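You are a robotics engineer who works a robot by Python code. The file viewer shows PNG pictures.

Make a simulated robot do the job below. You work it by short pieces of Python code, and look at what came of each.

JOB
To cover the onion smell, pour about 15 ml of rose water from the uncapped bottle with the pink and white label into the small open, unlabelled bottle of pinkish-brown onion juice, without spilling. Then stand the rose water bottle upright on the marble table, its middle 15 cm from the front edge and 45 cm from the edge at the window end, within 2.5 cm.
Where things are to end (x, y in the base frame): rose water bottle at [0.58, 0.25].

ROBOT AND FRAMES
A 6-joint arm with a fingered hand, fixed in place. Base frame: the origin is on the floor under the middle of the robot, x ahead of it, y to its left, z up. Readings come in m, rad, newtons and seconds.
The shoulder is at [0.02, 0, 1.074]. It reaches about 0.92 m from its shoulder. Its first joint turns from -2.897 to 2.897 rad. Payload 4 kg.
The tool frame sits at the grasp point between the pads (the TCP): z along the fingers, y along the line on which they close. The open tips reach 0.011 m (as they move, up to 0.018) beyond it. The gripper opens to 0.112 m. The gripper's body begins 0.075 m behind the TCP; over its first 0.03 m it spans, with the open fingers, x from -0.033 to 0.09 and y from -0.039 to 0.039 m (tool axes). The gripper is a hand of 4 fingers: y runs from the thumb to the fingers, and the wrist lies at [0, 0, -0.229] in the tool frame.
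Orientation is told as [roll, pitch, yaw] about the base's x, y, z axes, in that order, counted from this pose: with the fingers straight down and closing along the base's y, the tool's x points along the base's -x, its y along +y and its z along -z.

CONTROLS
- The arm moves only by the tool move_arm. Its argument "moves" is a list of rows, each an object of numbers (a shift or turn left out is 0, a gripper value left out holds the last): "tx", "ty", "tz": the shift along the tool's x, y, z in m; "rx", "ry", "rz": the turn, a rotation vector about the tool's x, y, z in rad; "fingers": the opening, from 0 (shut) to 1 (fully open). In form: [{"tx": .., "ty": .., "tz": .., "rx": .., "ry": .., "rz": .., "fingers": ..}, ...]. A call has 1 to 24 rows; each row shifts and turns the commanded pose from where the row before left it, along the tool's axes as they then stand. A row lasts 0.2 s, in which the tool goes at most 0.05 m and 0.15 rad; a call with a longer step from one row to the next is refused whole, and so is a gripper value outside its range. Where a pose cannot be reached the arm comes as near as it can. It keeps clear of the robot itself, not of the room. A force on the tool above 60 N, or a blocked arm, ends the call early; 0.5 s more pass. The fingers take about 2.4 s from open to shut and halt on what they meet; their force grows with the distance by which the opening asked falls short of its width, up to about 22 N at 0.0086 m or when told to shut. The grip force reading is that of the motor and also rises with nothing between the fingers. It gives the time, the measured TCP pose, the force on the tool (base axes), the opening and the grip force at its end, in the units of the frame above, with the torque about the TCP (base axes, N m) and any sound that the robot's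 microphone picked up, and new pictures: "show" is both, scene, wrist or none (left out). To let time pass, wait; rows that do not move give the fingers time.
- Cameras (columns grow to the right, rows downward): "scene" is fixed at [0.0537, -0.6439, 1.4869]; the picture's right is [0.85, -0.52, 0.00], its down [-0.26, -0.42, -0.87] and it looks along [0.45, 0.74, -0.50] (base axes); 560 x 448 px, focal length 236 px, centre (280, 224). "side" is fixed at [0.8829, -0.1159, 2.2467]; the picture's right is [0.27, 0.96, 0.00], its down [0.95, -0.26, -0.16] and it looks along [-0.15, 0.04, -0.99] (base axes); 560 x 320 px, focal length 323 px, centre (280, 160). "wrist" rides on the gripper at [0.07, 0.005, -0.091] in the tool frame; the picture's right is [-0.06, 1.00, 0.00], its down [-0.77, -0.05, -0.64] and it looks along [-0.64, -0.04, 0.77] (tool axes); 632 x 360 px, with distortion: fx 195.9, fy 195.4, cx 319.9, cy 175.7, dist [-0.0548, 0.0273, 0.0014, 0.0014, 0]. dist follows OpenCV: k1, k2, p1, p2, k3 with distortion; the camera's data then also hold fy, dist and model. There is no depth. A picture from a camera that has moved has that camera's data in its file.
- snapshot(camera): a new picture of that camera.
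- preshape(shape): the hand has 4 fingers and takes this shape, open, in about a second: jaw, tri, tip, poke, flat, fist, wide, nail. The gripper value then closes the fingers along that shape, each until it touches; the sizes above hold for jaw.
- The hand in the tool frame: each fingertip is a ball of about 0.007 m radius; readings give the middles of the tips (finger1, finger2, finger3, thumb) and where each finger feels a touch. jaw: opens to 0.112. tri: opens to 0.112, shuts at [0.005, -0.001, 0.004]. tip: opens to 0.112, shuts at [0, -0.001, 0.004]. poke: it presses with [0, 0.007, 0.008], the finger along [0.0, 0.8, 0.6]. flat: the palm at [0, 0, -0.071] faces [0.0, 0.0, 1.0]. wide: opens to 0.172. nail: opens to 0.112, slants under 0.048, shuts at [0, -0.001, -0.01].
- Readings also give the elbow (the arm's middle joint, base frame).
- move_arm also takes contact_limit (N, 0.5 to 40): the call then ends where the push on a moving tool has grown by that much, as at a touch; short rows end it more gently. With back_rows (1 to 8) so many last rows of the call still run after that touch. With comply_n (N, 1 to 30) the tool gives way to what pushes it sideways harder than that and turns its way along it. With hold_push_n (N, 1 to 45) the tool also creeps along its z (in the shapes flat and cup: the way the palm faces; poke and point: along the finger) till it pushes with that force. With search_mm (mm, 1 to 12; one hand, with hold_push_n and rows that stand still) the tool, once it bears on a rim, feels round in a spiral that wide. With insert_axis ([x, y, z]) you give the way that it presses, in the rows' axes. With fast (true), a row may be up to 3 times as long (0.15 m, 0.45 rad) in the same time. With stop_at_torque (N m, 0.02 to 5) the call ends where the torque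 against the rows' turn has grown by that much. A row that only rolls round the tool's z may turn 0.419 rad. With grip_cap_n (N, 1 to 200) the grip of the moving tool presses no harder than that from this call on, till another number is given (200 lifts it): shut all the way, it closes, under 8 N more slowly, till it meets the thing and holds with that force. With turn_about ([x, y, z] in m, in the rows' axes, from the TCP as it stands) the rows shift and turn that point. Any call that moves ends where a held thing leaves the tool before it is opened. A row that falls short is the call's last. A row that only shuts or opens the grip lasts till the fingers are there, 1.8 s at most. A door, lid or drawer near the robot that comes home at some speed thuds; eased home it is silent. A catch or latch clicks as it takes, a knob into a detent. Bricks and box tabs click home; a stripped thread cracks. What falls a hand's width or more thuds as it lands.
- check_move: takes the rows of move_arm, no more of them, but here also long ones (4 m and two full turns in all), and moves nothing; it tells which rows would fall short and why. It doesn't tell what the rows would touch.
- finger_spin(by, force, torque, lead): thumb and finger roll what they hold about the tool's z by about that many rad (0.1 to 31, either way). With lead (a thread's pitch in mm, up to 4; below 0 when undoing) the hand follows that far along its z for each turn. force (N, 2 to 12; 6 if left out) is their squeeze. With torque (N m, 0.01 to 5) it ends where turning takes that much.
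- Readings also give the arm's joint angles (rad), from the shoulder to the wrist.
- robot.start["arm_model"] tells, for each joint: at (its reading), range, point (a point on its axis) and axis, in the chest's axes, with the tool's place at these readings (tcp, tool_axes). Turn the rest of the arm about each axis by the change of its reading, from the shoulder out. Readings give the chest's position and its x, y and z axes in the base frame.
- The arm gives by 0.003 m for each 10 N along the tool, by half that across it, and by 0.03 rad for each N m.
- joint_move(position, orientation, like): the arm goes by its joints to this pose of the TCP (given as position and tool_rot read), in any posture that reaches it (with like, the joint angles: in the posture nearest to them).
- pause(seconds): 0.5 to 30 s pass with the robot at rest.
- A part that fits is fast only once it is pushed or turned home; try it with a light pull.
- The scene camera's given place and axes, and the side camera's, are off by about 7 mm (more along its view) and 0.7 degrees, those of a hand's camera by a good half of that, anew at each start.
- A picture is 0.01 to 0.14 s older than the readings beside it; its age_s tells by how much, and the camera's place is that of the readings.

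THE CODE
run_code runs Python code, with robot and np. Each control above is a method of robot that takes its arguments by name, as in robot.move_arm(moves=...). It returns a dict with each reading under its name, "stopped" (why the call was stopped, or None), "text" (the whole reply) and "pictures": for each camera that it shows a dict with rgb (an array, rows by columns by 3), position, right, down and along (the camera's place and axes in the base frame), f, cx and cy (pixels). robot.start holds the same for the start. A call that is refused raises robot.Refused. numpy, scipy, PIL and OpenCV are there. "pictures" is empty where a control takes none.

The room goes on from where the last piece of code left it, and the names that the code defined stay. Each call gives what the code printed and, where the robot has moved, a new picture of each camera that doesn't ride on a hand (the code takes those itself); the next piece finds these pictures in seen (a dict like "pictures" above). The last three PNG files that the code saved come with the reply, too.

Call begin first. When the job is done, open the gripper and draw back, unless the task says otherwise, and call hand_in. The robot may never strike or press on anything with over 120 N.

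Request:
begin()

```text
The code runs in /workdir/runs/start0.
time: 0.0
position: [0.3443, -0.2031, 1.2782]
tool_rot: [0.0, 0.001, 0.002]
wrist_force: [0.1, 0.5, -0.3]
ft_torque: [0.01, 0.0, -0.01]
grip_width: 0.1121
grip_force: 0.1
shape: jaw
fingertips: [[0.019, 0.0621, 0.0046], [-0.0002, 0.0625, 0.0051], [-0.0191, 0.0618, 0.0044], [-0.0011, -0.0641, 0.0033]]
joint angles: [0.56, 0.119, 0.0, 1.401, -0.016, 1.621, -2.115]
elbow: [0.0894, -0.0468, 1.456]
chest position: [0.0004, -0.0005, 1.0741]
chest axes: [[1.0, -0.0002, 0.0], [0.0002, 1.0, 0.0], [0.0, 0.0, 1.0]]
at 0 s; pictures: scene, side
```

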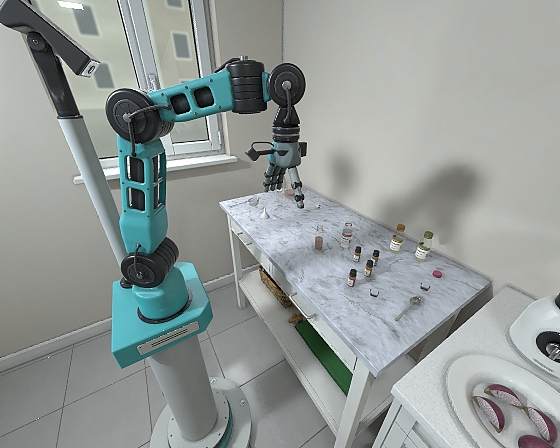

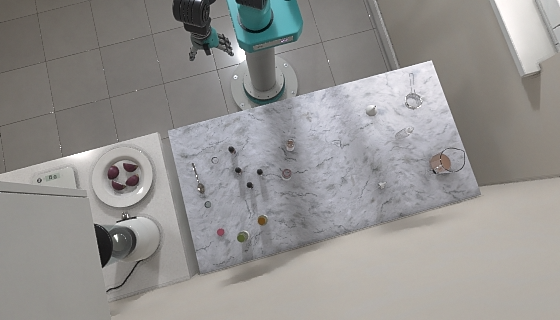

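```python
from PIL import Image
import cv2, json
print({k:v for k,v in robot.start.items() if k not in('pictures',)})
def save(img,name,crop=None,s=3):
    a=np.asarray(img)
    if crop: a=a[crop[1]:crop[3],crop[0]:crop[2]]
    Image.fromarray(a).resize((int(a.shape[1]*s),int(a.shape[0]*s)),Image.BICUBIC).save(name)
P=robot.start['pictures']
print(P.keys())
for k in P: print(k,{a:b for a,b in P[k].items() if a!='rgb'})
save(P['scene']['rgb'],'a.png',(210,160,500,380),4)
save(P['side']['rgb'],'b.png',(160,50,490,290),4)
r=robot.snapshot(camera='wrist')
print({a:b for a,b in r['pictures']['wrist'].items() if a!='rgb'})
save(r['pictures']['wrist']['rgb'],'c.png',None,2)
```

```text
{'stopped': None, 'text': 'time: 0.0\nposition: [0.3443, -0.2031, 1.2782]\ntool_rot: [0.0, 0.001, 0.002]\nwrist_force: [0.1, 0.5, -0.3]\nft_torque: [0.01, 0.0, -0.01]\ngrip_width: 0.1121\ngrip_force: 0.1\nshape: jaw\nfingertips: [[0.019, 0.0621, 0.0046], [-0.0002, 0.0625, 0.0051], [-0.0191, 0.0618, 0.0044], [-0.0011, -0.0641, 0.0033]]\njoint angles: [0.56, 0.119, 0.0, 1.401, -0.016, 1.621, -2.115]\nelbow: [0.0894, -0.0468, 1.456]\nchest position: [0.0004, -0.0005, 1.0741]\nchest axes: [[1.0, -0.0002, 0.0], [0.0002, 1.0, 0.0], [0.0, 0.0, 1.0]]', 'time': 0.0, 'position': [0.3443, -0.2031, 1.2782], 'tool_rot': [0.0, 0.001, 0.002], 'wrist_force': [0.1, 0.5, -0.3], 'ft_torque': [0.01, 0.0, -0.01], 'grip_width': 0.1121, 'grip_force': 0.1, 'shape': 'jaw', 'fingertips': [[0.019, 0.0621, 0.0046], [-0.0002, 0.0625, 0.0051], [-0.0191, 0.0618, 0.0044], [-0.0011, -0.0641, 0.0033]], 'joint angles': [0.56, 0.119, 0.0, 1.401, -0.016, 1.621, -2.115], 'elbow': [0.0894, -0.0468, 1.456], 'chest position': [0.0004, -0.0005, 1.0741], 'chest axes': [[1.0, -0.0002, 0.0], [0.0002, 1.0, 0.0], [0.0, 0.0, 1.0]], 'arm_model':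 {'at': [0.56077, 0.11938, 0.0, 1.4008, -0.01571, 1.62124, -2.11569], 'range': [[-2.86234, 2.86234], [-1.46608, 2.05949], [0.0, 0.0], [0.03491, 2.56563], [-1.46608, 1.46608], [-2.00713, 2.00713], [-3.00197, 3.00197]], 'point': [[0.02, 0.0, -0.1647], [0.02, 0.0, 0.0], [0.0318, -0.0074, 0.1157], [0.0905, -0.0443, 0.3813], [0.2783, -0.1622, 0.4298], [0.3446, -0.2024, 0.4337], [0.3446, -0.2025, 0.3637]], 'axis': [[0.0, 0.0, -1.0], [0.5319, 0.8468, 0.0], [0.0, 0.0, 0.0], [0.5319, 0.8468, 0.0], [0.0428, -0.0269, -0.9987], [0.5186, 0.855, -0.0008], [-0.0004, -0.0007, -1.0]], 'slides': [False, False, False, False, False, False, False], 'tcp': [0.3445, -0.2026, 0.205], 'tool_axes': [[-1.0, 0.0003, 0.0004], [0.0003, 1.0, -0.0007], [-0.0004, -0.0007, -1.0]]}}
dict_keys(['scene', 'wrist', 'side'])
scene {'position': array([ 0.0537, -0.6439,  1.4869]), 'right': array([ 0.8544, -0.5196,  0.    ]), 'down': array([-0.2572, -0.423 , -0.8688]), 'along': array([ 0.4514,  0.7424, -0.4951]), 'f': 236.4, 'cx': 280.0, 'cy': 224.0, 'age_s': 0.023}
wrist {'position': array([ 0.2749, -0.1985,  1.3696]), 'right': array([ 0.0643,  0.9979, -0.0013]), 'down': array([ 0.7647, -0.0484,  0.6426]), 'along': array([ 0.6411, -0.0423, -0.7663]), 'f': 195.9, 'cx': 319.9, 'cy': 175.7, 'fy': 195.4, 'dist': array([-0.0548,  0.0273,  0.0014,  0.0014,  0.    ]), 'model': 'radial', 'age_s': 0.045}
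side {'position': array([ 0.8829, -0.1159,  2.2467]), 'right': array([0.2667, 0.9638, 0.    ]), 'down': array([ 0.9521, -0.2634, -0.1552]), 'along': array([-0.1496,  0.0414, -0.9879]), 'f': 323.2, 'cx': 280.0, 'cy': 160.0, 'age_s': 0.052}
{'position': array([ 0.2749, -0.1985,  1.3696]), 'right': array([ 0.0643,  0.9979, -0.0013]), 'down': array([ 0.7647, -0.0484,  0.6426]), 'along': array([ 0.6411, -0.0423, -0.7663]), 'f': 195.9, 'cx': 319.9, 'cy': 175.7, 'fy': 195.4, 'dist': array([-0.0548,  0.0273,  0.0014,  0.0014,  0.    ]), 'model': 'radial', 'age_s': 0.045}
at 0 s; pictures: a.png, b.png, c.png
```

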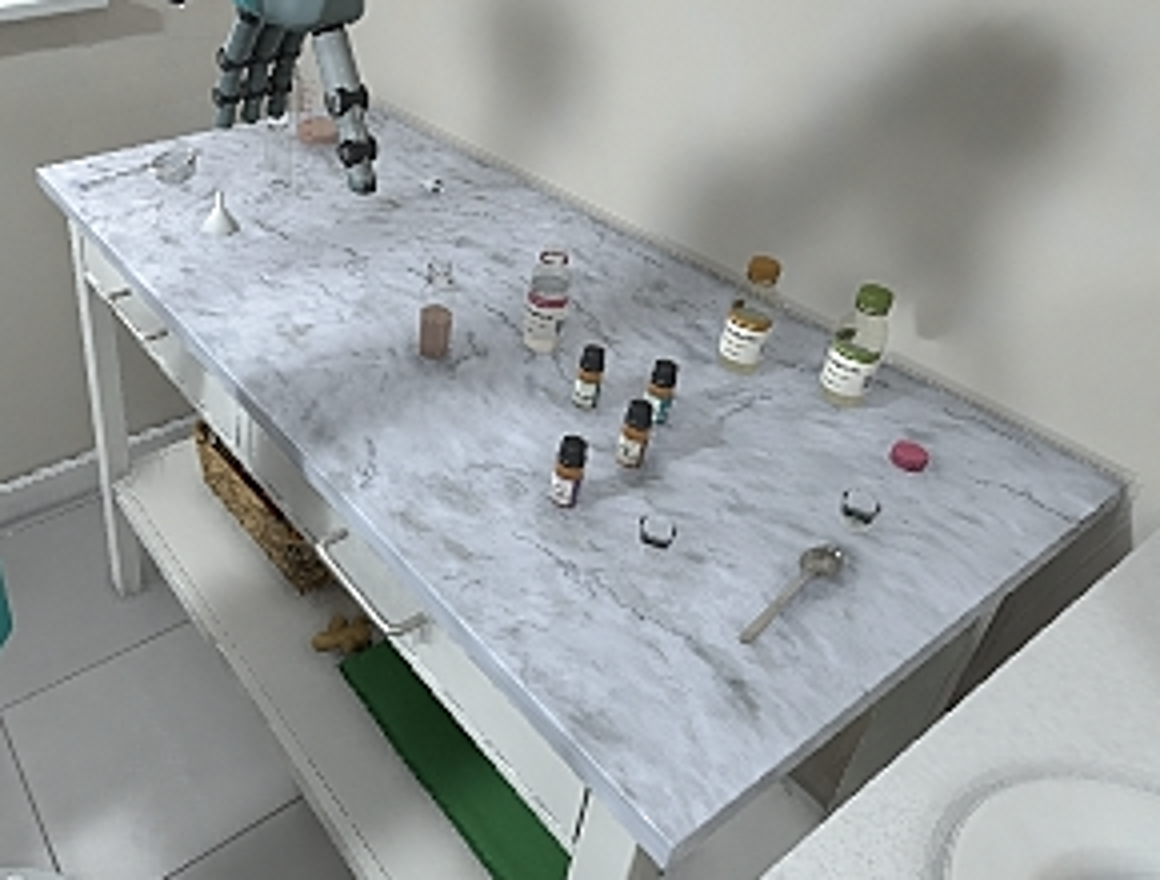

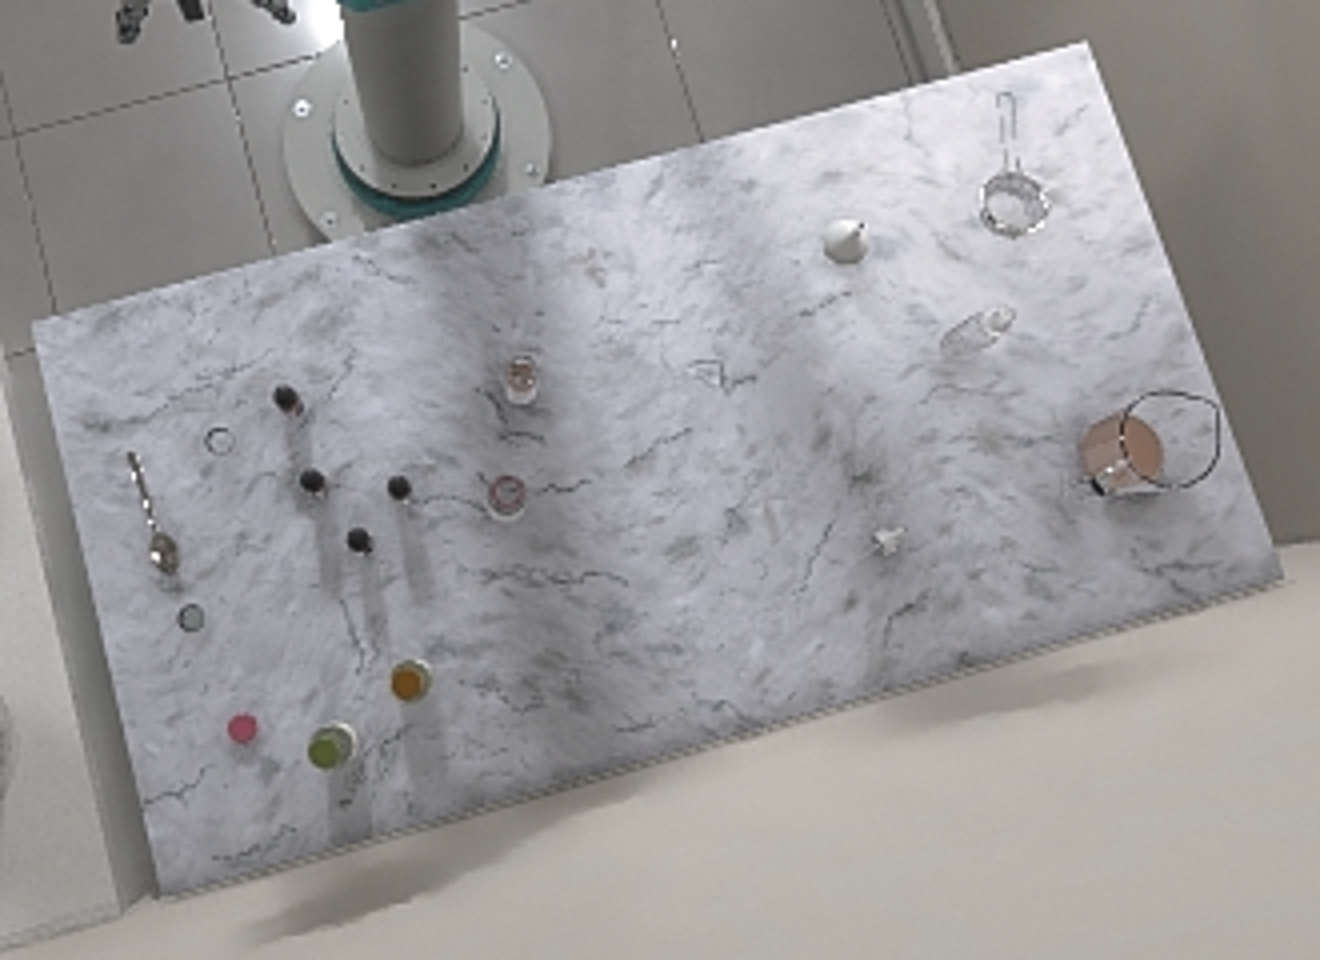

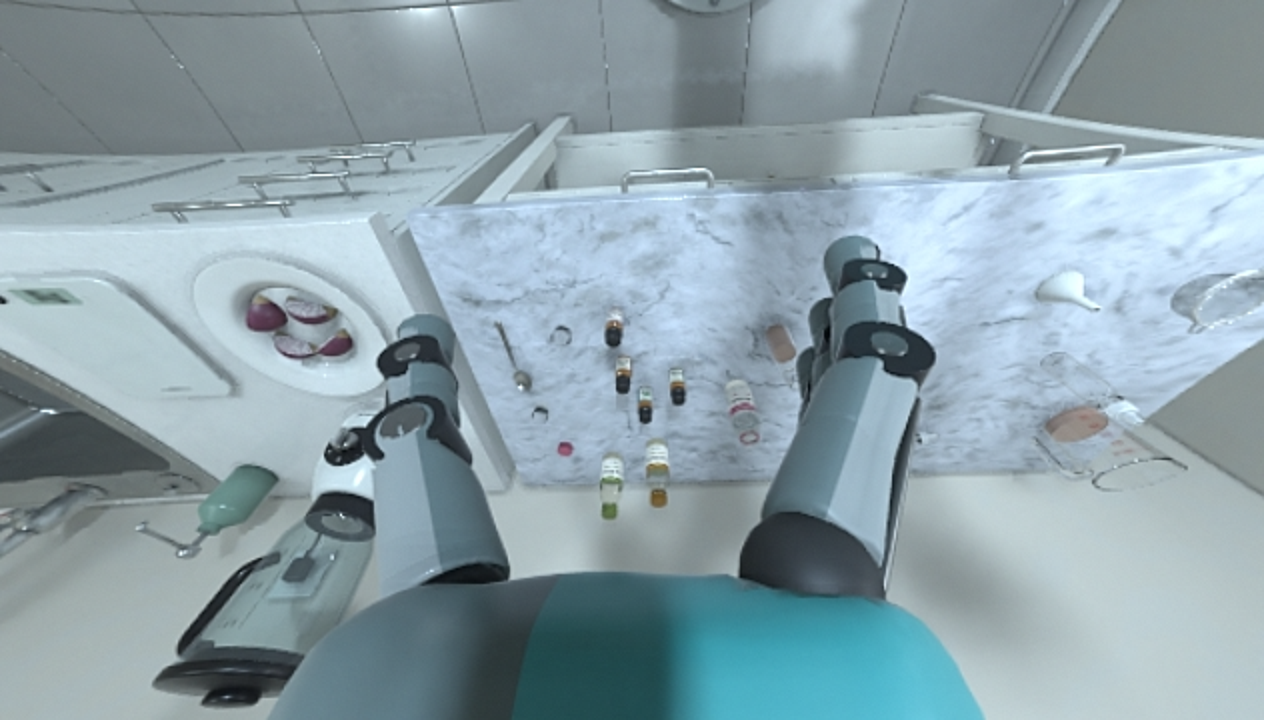

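```python
from scipy.spatial.transform import Rotation as Rot
np.set_printoptions(precision=4,suppress=True)
def ray(c,u,v):
    if 'dist' in c:
        K=np.array([[c['f'],0,c['cx']],[0,c['fy'],c['cy']],[0,0,1]])
        x,y=cv2.undistortPointsIter(np.array([[[u,v]]],float),K,np.array(c['dist']),None,None,(cv2.TERM_CRITERIA_COUNT|cv2.TERM_CRITERIA_EPS,50,1e-9))[0,0]
    else: x,y=(u-c['cx'])/c['f'],(v-c['cy'])/c['f']
    d=x*np.array(c['right'])+y*np.array(c['down'])+np.array(c['along'])
    return np.array(c['position']),d/np.linalg.norm(d)
def proj(c,p):
    p=np.atleast_2d(p)-np.array(c['position'])
    q=np.stack([p@c['right'],p@c['down'],p@c['along']],1)
    x,y=q[:,0]/q[:,2],q[:,1]/q[:,2]
    if 'dist' in c:
        k1,k2,p1,p2,k3=c['dist'];r2=x*x+y*y
        k=1+k1*r2+k2*r2*r2
        x,y=x*k+2*p1*x*y+p2*(r2+2*x*x), y*k+p1*(r2+2*y*y)+2*p2*x*y
        return np.stack([c['cx']+c['f']*x,c['cy']+c['fy']*y],1)
    return np.stack([c['cx']+c['f']*x,c['cy']+c['f']*y],1)
def tri(obs):
    A=np.zeros((3,3));b=np.zeros(3);rs=[]
    for c,u,v in obs:
        o,d=ray(c,u,v);M=np.eye(3)-np.outer(d,d);A+=M;b+=M@o;rs.append((o,M))
    p=np.linalg.solve(A,b)
    return p,[round(float(np.linalg.norm(M@(p-o))),4) for o,M in rs]
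def onz(c,u,v,z):
    o,d=ray(c,u,v);return o+d*(z-o[2])/d[2]
sc,sd,w0=P['scene'],P['side'],r['pictures']['wrist']
A=lambda x,y:(sc,210+x/4-.5,160+y/4-.5)
B=lambda x,y:(sd,160+x/4-.5,50+y/4-.5)
C=lambda x,y:(w0,x/2-.5,y/2-.5)
print('corner near',tri([A(666,848),B(33,322),C(410,210)]))
print('corner far win',tri([A(38,170),B(1086,42)]))
print('corner back',tri([A(1122,484),B(160,898),C(522,484)]))
print('rose top',tri([A(554,258),B(507,492),C(749,438)]))
print('onion top',tri([A(440,266),B(521,372)]))
print('pink cap',tri([A(909,452),B(242,728),C(565,449)]))
print('oil',tri([A(573,441),B(286,397),C(613,340)]))
print('oil',tri([A(593,350),B(399,487),C(678,398)]))
print('oil',tri([A(639,405),B(312,481),C(623,387)]))
print('oil',tri([A(664,365),B(358,540),C(645,417)]))
print('orange',tri([A(764,263),B(406,682),C(658,500)]))
print('green',tri([A(875,292),B(326,749),C(609,512)]))
print('funnel tip',tri([A(219,192),B(861,227),C(1098,308)]))
```

```text
corner near (array([ 0.4222, -0.4914,  0.8935]), [0.0032, 0.0019, 0.0037])
corner far win (array([0.4247, 0.7126, 0.8788]), [0.0076, 0.0076])
corner back (array([ 1.0325, -0.4989,  0.8951]), [0.0096, 0.0076, 0.0135])
rose top (array([ 0.7486, -0.06  ,  1.0024]), [0.0078, 0.0065, 0.0115])
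onion top (array([ 0.6348, -0.0063,  0.9943]), [0.0017, 0.0017])
pink cap (array([ 0.8948, -0.3779,  0.9058]), [0.0062, 0.006, 0.0099])
oil (array([ 0.5885, -0.2472,  0.9599]), [0.0058, 0.0064, 0.0099])
oil (array([ 0.7079, -0.1607,  0.9572]), [0.0065, 0.0065, 0.0109])
oil (array([ 0.678 , -0.2423,  0.9582]), [0.0069, 0.0058, 0.0101])
oil (array([ 0.7476, -0.2132,  0.9574]), [0.0073, 0.0061, 0.0109])
orange (array([ 0.8944, -0.1994,  1.0184]), [0.0071, 0.0064, 0.0112])
green (array([ 0.9334, -0.2878,  1.018 ]), [0.0056, 0.0075, 0.0112])
funnel tip (array([0.5783, 0.3766, 0.945 ]), [0.008, 0.0074, 0.0104])
at 0 s; pictures: none, as the robot has not moved
```

```python
from scipy.optimize import least_squares
AM=robot.start['arm_model']; CH=np.array(robot.start['chest position'])
R0=np.diag([-1.,1,-1])
def Rof(rpy): return Rot.from_euler('xyz',rpy).as_matrix()@R0
def rpyof(R): return Rot.from_matrix(R@R0).as_euler('xyz')
def fk(q,allp=False):
    R=np.eye(3);t=np.zeros(3);pts=[]
    for i in range(7):
        a=np.array(AM['axis'][i]);p=np.array(AM['point'][i])
        pts.append(R@p+t+CH)
        if np.linalg.norm(a)<.1: continue
        Ri=Rot.from_rotvec(a/np.linalg.norm(a)*(q[i]-AM['at'][i])).as_matrix()
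        t=R@(p-Ri@p)+t;R=R@Ri
    Rt=R@np.array(AM['tool_axes']).T
    if allp: return pts
    return R@np.array(AM['tcp'])+t+CH,Rt
idx=[0,1,3,4,5,6]
def ik(p,R,q0):
    q0=np.array(q0,float)
    lo=np.array([AM['range'][i][0] for i in idx]);hi=np.array([AM['range'][i][1] for i in idx])
    def f(x):
        q=np.zeros(7);q[idx]=x;pp,RR=fk(q)
        return np.r_[pp-p,.2*Rot.from_matrix(RR@R.T).as_rotvec()]
    s=least_squares(f,np.clip(q0[idx],lo+1e-3,hi-1e-3),bounds=(lo,hi))
    q=np.zeros(7);q[idx]=s.x
    return q,float(np.linalg.norm(s.fun))
def sideR(yaw,alpha):
    y,a=np.radians(yaw),np.radians(alpha)
    z=np.array([np.cos(y)*np.cos(a),np.sin(y)*np.cos(a),-np.sin(a)])
    x=np.array([np.cos(y)*np.sin(a),np.sin(y)*np.sin(a),np.cos(a)])
    return np.stack([x,np.cross(z,x),z],1)
S={'r':robot.start}
def pose():
    r=S['r'];return np.array(r['position']),Rof(r['tool_rot'])
def brief(r):
    print({k:r.get(k) for k in('time','position','tool_rot','wrist_force','ft_torque','grip_width','grip_force','joint angles','stopped')})
def rows_between(p0,Ra,p1,Rb,step=.03,rstep=.1,n=None):
    rv=Rot.from_matrix(Ra.T@Rb).as_rotvec()
    if n is None: n=max(1,int(np.ceil(max(np.linalg.norm(p1-p0)/step,np.linalg.norm(rv)/rstep))))
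    rows=[];R=Ra.copy()
    for i in range(n):
        t=R.T@((p1-p0)/n);w=rv/n
        rows.append(dict(tx=float(t[0]),ty=float(t[1]),tz=float(t[2]),rx=float(w[0]),ry=float(w[1]),rz=float(w[2])))
        R=R@Rot.from_rotvec(w).as_matrix()
    return rows
def run(rows,**kw):
    for i in range(0,len(rows),24):
        r=robot.move_arm(moves=rows[i:i+24],**kw);S['r']=r
        if r['stopped']: print('STOP',r['text']);break
    return r
def goto(p,R=None,step=.03,rstep=.1,**kw):
    p0,Ra=pose()
    if R is None:R=Ra
    r=run(rows_between(p0,Ra,np.array(p,float),R,step,rstep),**kw)
    p1,Rb=pose();print('err',p1-p,np.degrees(Rot.from_matrix(Rb@R.T).as_rotvec()))
    return r
def snap(cam='wrist'): return robot.snapshot(camera=cam)['pictures'][cam]
print(fk(robot.start['joint angles']))
q=[0,0.3,0,2,0,-.3,1.57]
for p,R in [((.50,-.10,1.12),sideR(20,35)),((.53,-.06,1.03),sideR(15,20)),((.745,-.06,.95),sideR(20,12)),((.58,.25,.95),sideR(20,12))]:
    q,e=ik(np.array(p),R,q);print(q,e,rpyof(R),fk(q,True)[4:6])
```

```text
(array([ 0.345 , -0.2028,  1.2792]), array([[-1.    , -0.0001, -0.    ],
       [-0.0001,  1.    , -0.0009],
       [ 0.    , -0.0009, -1.    ]]))
[ 0.6501  0.2486  0.      2.1933 -0.7606  0.0303  0.8715] 3.5093720245290103e-12 [ 0.      0.9599 -2.7925] [array([ 0.2627, -0.1847,  1.2942]), array([ 0.3239, -0.164 ,  1.2511])]
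[ 0.5755  0.6292  0.      2.4354 -1.0621 -0.6448  0.3855] 2.1746429906251517e-13 [ 0.      1.2217 -2.8798] [array([ 0.2831, -0.1709,  1.1459]), array([ 0.3224, -0.1156,  1.1082])]
[ 0.3705  1.0966  0.      1.5353 -0.8733 -0.5714  0.8176] 2.480713232881498e-08 [ 0.      1.3614 -2.7925] [array([ 0.4906, -0.1831,  1.041 ]), array([ 0.5348, -0.1365,  0.9975])]
[-0.2503  1.109   0.      2.1619 -1.4661 -1.4613  0.092 ] 0.016440648171769892 [ 0.      1.3614 -2.7925] [array([0.3812, 0.0918, 0.987 ]), array([0.3611, 0.1663, 0.9789])]
at 0 s; pictures: none, as the robot has not moved
```

```python
def jmove(p,R,q0=None):
    q,e=ik(np.array(p),R,q0 if q0 is not None else S['r']['joint angles']);print('ik',q,e)
    r=robot.joint_move(position=[float(x) for x in p],orientation=[float(x) for x in rpyof(R)],like=[float(x) for x in q]);S['r']=r;brief(r);return r
V=[]
def view(name=None,s=2):
    c=dict(snap());c['p'],c['R']=pose();V.append(c)
    if name: save(c['rgb'],name,None,s)
    return c
jmove((.56,-.06,1.17),sideR(0,40),[0.1,0.3,0,2,0,-.3,1.57])
view('a.png')
```

```text
ik [ 0.1929  0.1575  0.      1.9981 -0.1486  0.121   1.4639] 8.019342468188156e-10
{'time': 4.2, 'position': [0.5601, -0.0603, 1.1706], 'tool_rot': [0.003, 0.871, -3.138], 'wrist_force': [-0.2, 0.3, 0.2], 'ft_torque': [0.0, 0.04, -0.04], 'grip_width': 0.1121, 'grip_force': 0.1, 'joint angles': [0.195, 0.159, 0.0, 1.995, -0.148, 0.126, 1.461], 'stopped': None}
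at 4 s; pictures: scene, side, a.png
```

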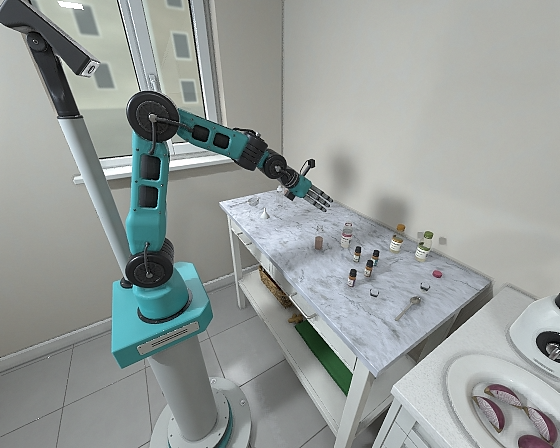

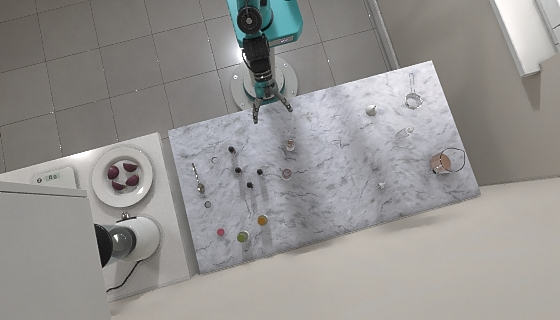

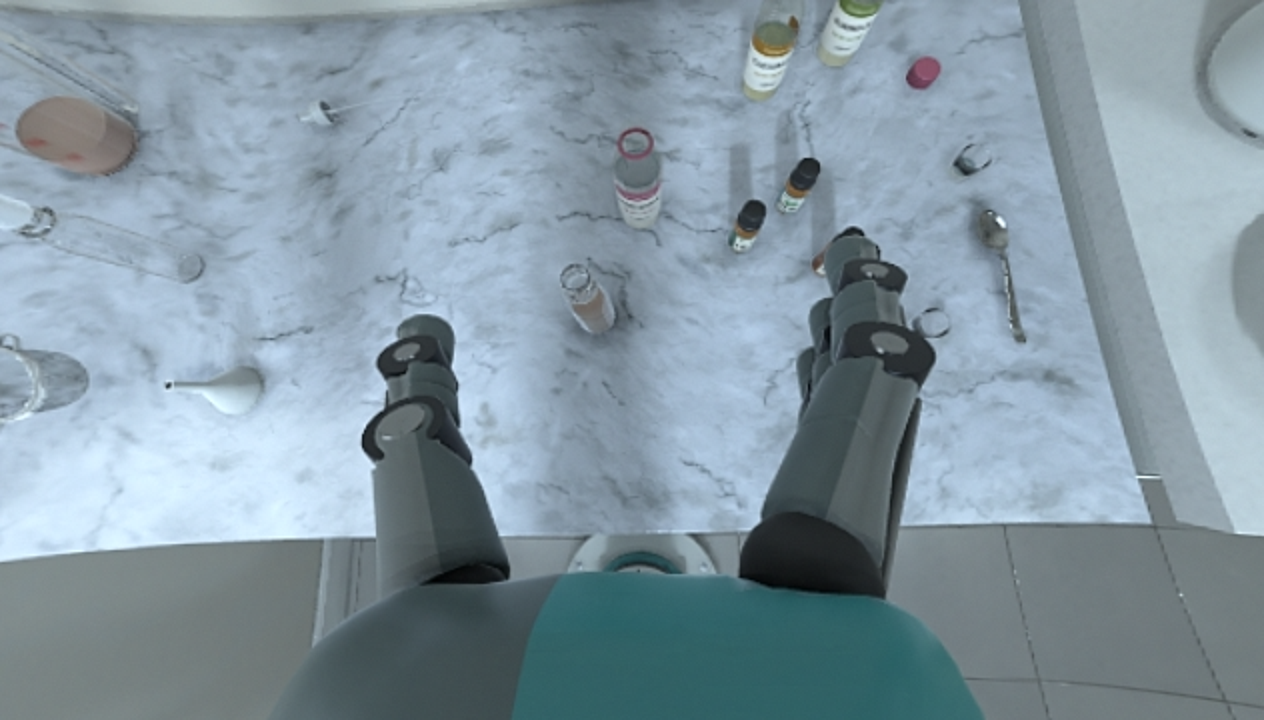

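```python
goto((.68,-.04,1.10),sideR(0,40));view('a.png')
goto((.74,-.06,1.08),sideR(0,40));view('b.png')
goto((.62,-.03,1.07),sideR(0,15));view('c.png')
brief(S['r'])
```

```text
err [-0.001   0.002   0.0002] [0.2583 0.0948 0.0439]
err [ 0.0003 -0.0023 -0.0002] [-0.0007 -0.1911 -0.435 ]
err [ 0.0007 -0.0005 -0.001 ] [-0.3722  0.0516  0.3121]
{'time': 8.1, 'position': [0.6207, -0.0305, 1.069], 'tool_rot': [0.025, 1.308, -3.112], 'wrist_force': [0.0, 0.5, 0.5], 'ft_torque': [-0.03, -0.04, 0.02], 'grip_width': 0.1121, 'grip_force': 0.0, 'joint angles': [0.126, 0.531, 0.0, 2.21, -0.201, -0.897, 1.374], 'stopped': None}
at 8 s; pictures: scene, side, a.png, b.png, c.png
```

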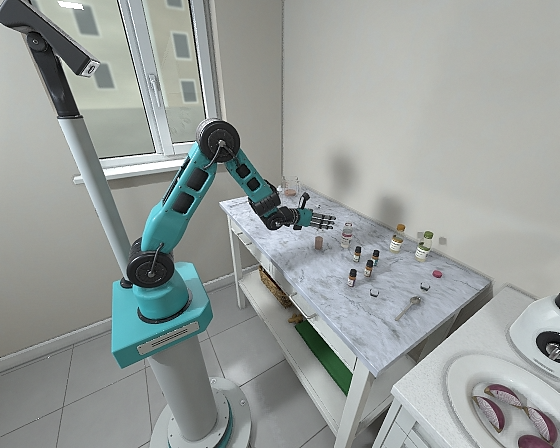

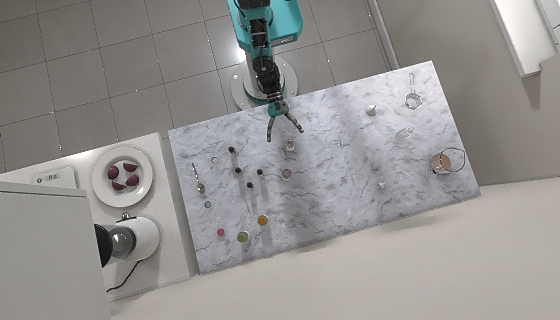

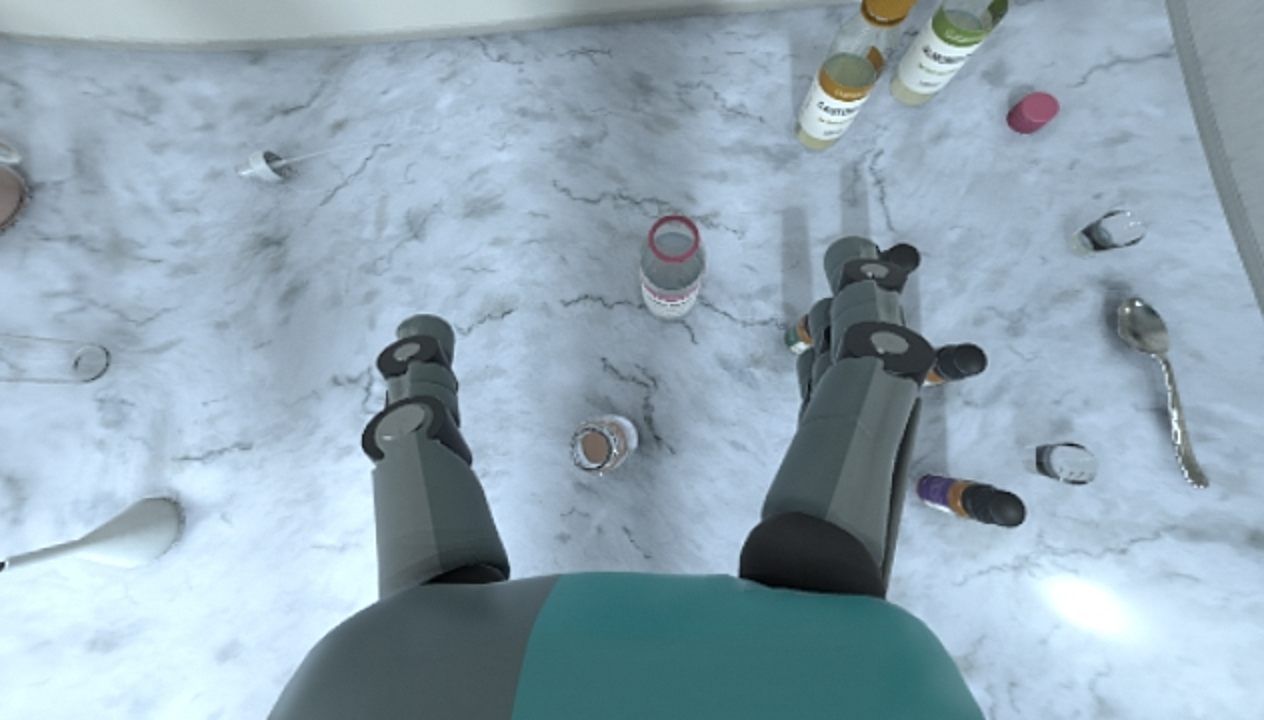

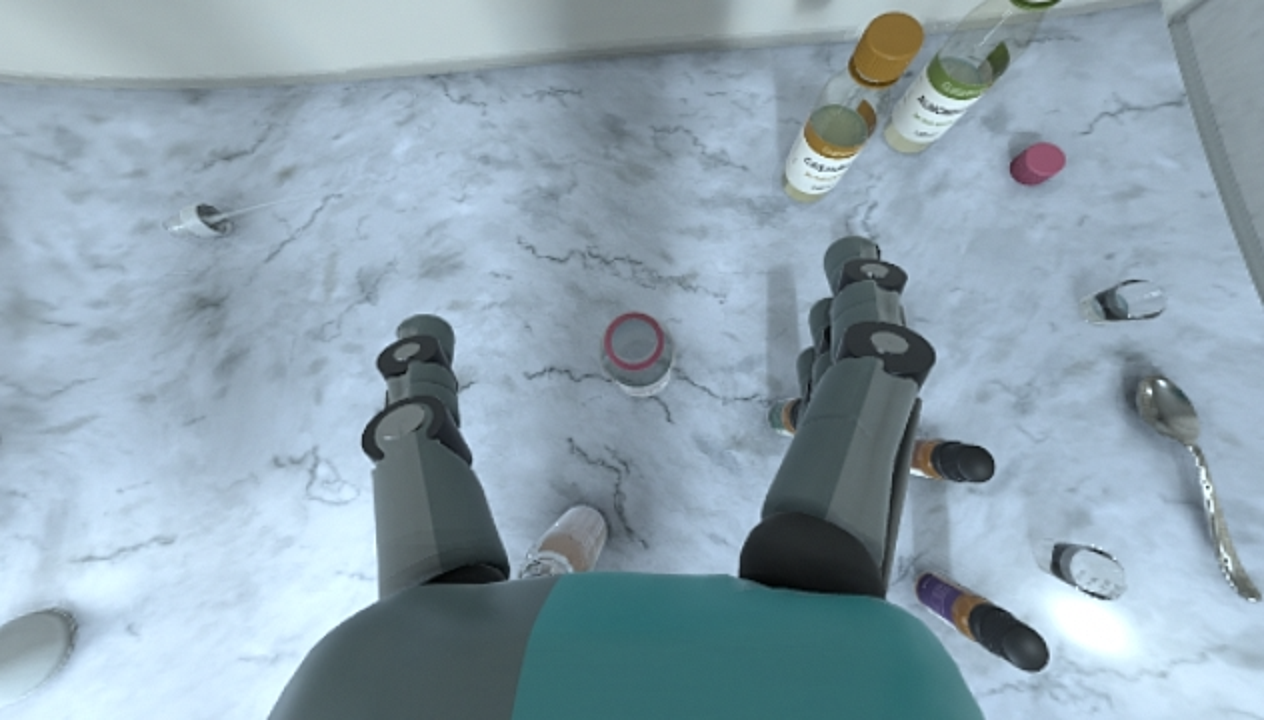

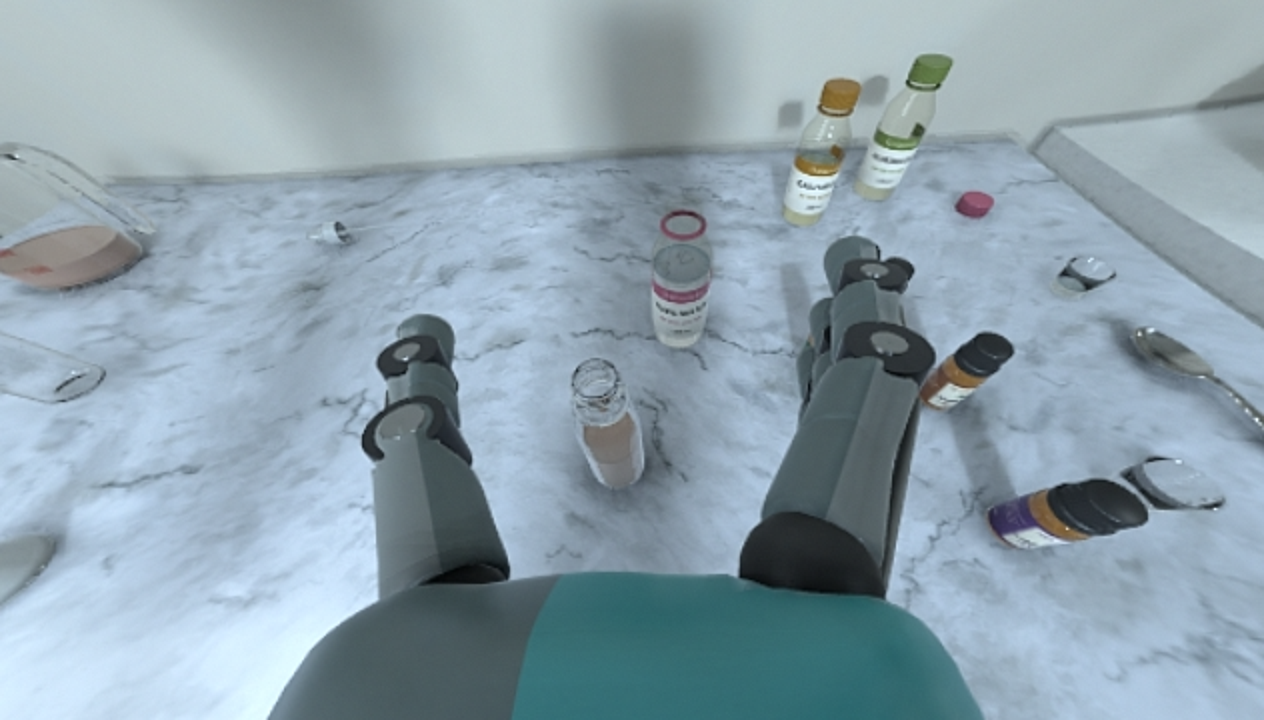

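```python
def rollR(R,deg): return R@Rot.from_rotvec([0,0,np.radians(deg)]).as_matrix()
goto((.66,-.10,1.09),sideR(20,20));view()
goto((.66,-.10,1.12),rollR(sideR(20,20),-50));view('a.png')
goto((.66,-.05,1.13),rollR(sideR(10,25),-85));view('b.png')
goto((.66,-.02,1.12),rollR(sideR(0,30),-20));view()
goto((.66,.04,1.10),rollR(sideR(-20,25),15));view()
goto((.58,0,1.04),sideR(-5,15));view('c.png')
brief(S['r'])
```

```text
err [-0.0003  0.0017  0.0017] [ 0.0226  0.0527 -0.0913]
err [ 0.0003 -0.0009 -0.0005] [ 0.207  -0.1109  0.3173]
err [-0.0016  0.0004 -0.0001] [ 0.1354  0.2491 -0.2554]
err [ 0.0021 -0.0009 -0.0002] [-0.114  -0.2493 -0.2003]
err [-0.0011 -0.0014  0.0009] [ 0.0755 -0.1619  0.4037]
err [-0.0004  0.0006 -0.0014] [-0.2175  0.0749 -0.1039]
{'time': 19.6, 'position': [0.5796, 0.0006, 1.0386], 'tool_rot': [0.015, 1.308, 3.067], 'wrist_force': [0.3, 0.0, 0.1], 'ft_torque': [0.0, 0.05, -0.01], 'grip_width': 0.1121, 'grip_force': 0.1, 'joint angles': [-0.18, 0.586, 0.0, 2.361, 0.534, -1.042, 2.112], 'stopped': None}
at 20 s; pictures: scene, side, a.png, b.png, c.png
```

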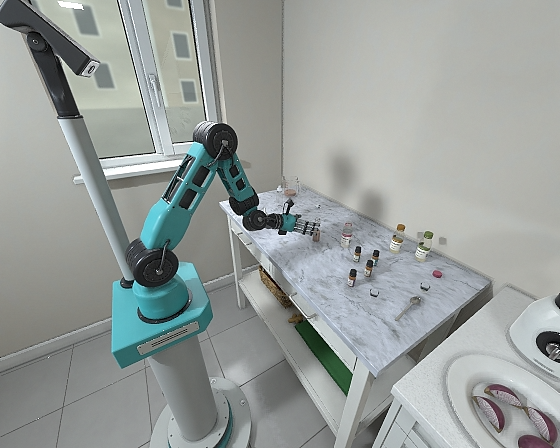

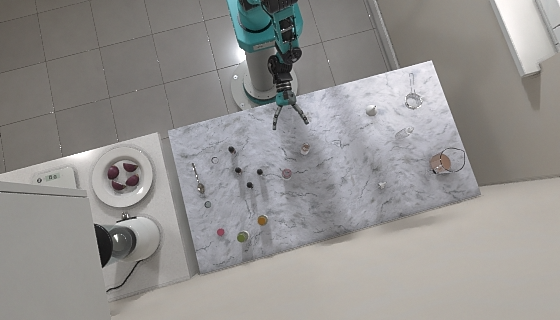

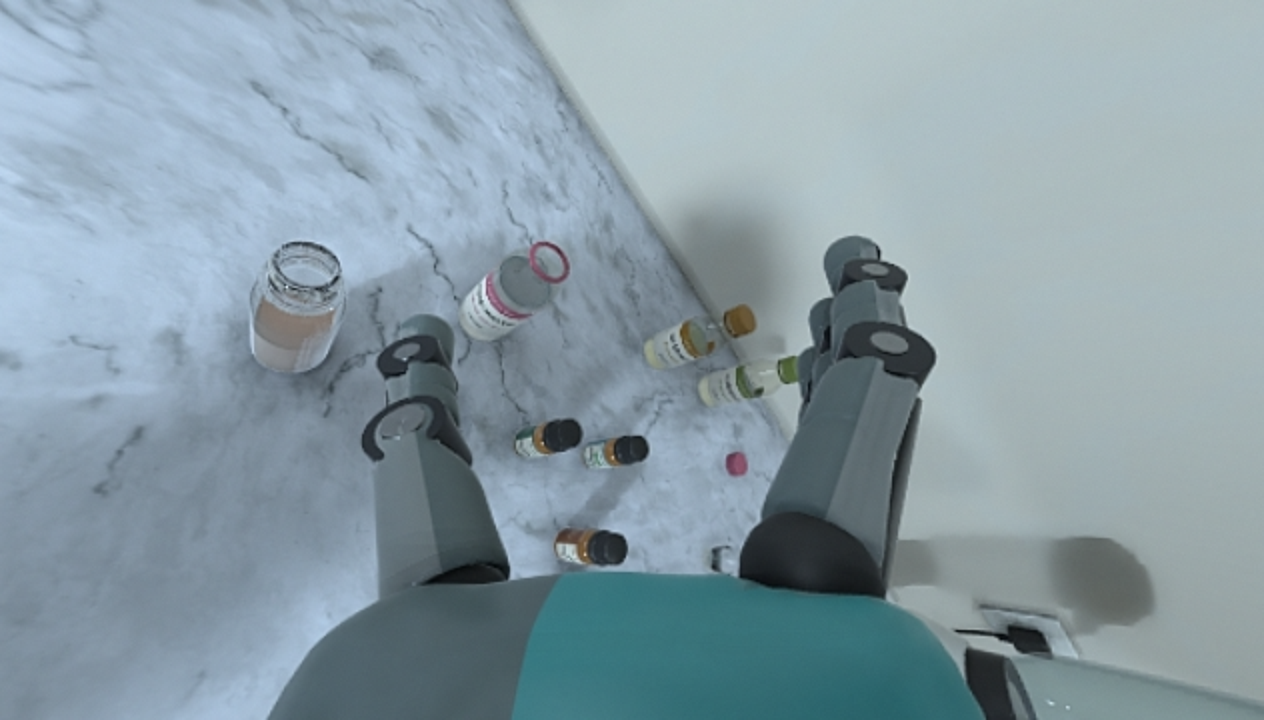

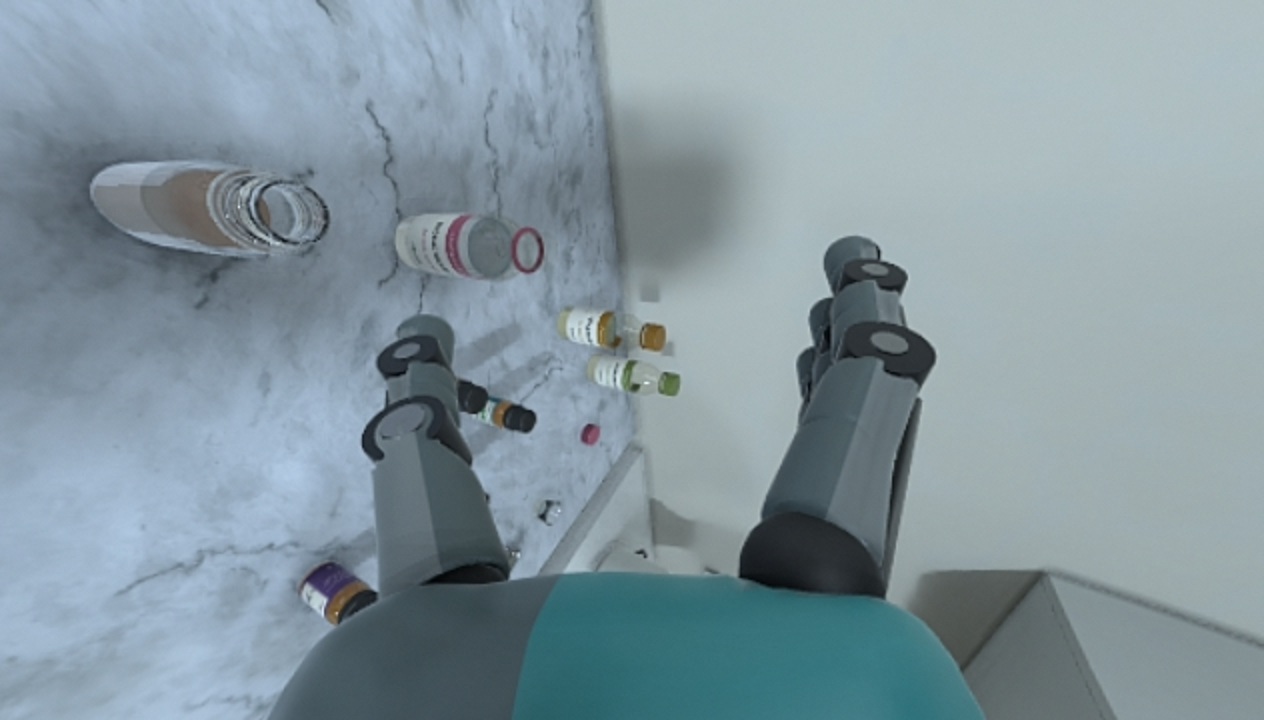

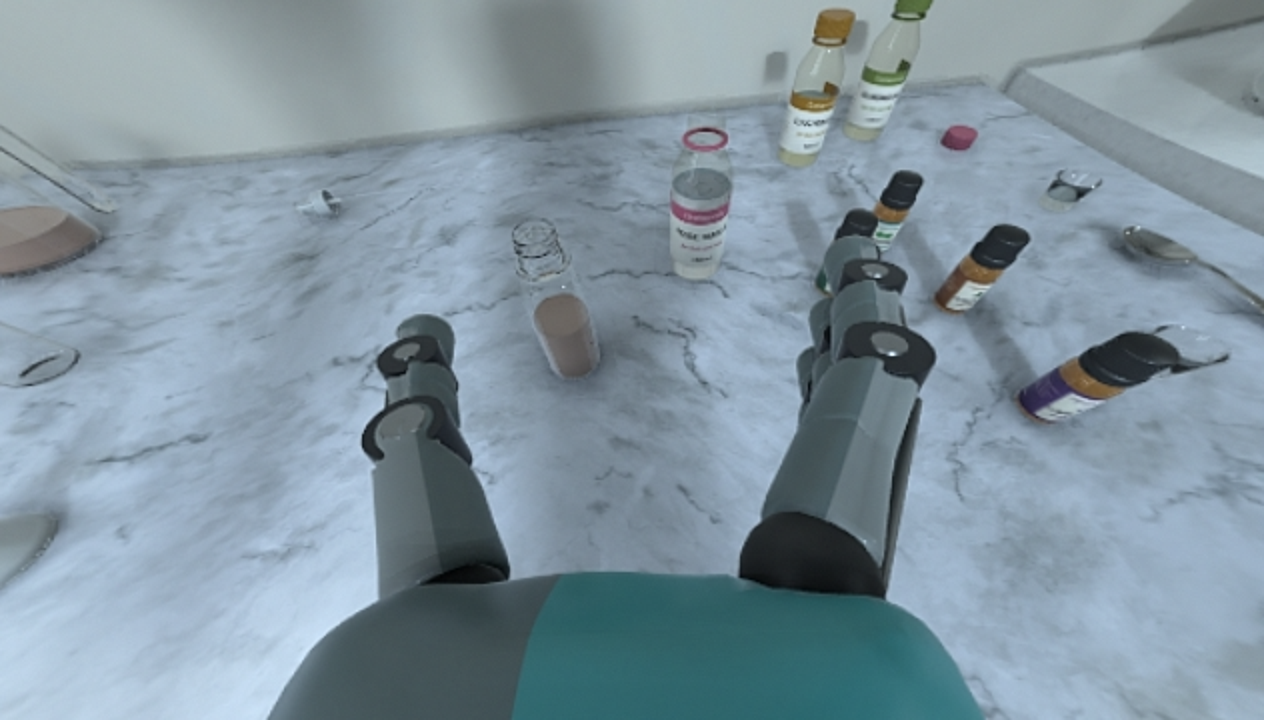

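```python
a=np.concatenate([P['side']['rgb'][110:200,250:350],seen['side']['rgb'][110:200,250:350]],1);save(a,'a.png',None,6)
a=np.concatenate([P['scene']['rgb'][200:280,280:380],seen['scene']['rgb'][200:280,280:380]],1);save(a,'b.png',None,6)
def rect(c,z=.89,x0=.5,x1=.85,y0=-.15,y1=.2,res=.001):
    xs=np.arange(x1,x0,-res);ys=np.arange(y1,y0,-res)
    X,Y=np.meshgrid(xs,ys,indexing='ij')
    pts=np.stack([X.ravel(),Y.ravel(),np.full(X.size,z)],1)
    uv=proj(c,pts).astype(np.float32)
    q=(pts-c['position'])@c['along'];rr=np.linalg.norm(pts-c['position'],axis=1)
    uv[q/rr<.4]=-10
    return cv2.remap(c['rgb'],uv[:,0].reshape(X.shape),uv[:,1].reshape(X.shape),cv2.INTER_LINEAR)
ims=[rect(c)[:350,:350] for c in V]
print(len(ims))
save(np.concatenate([np.concatenate(ims[:5],1),np.concatenate(ims[5:10],1)],0),'c.png',None,1)
```

```text
10
at 20 s; pictures: a.png, b.png, c.png
```

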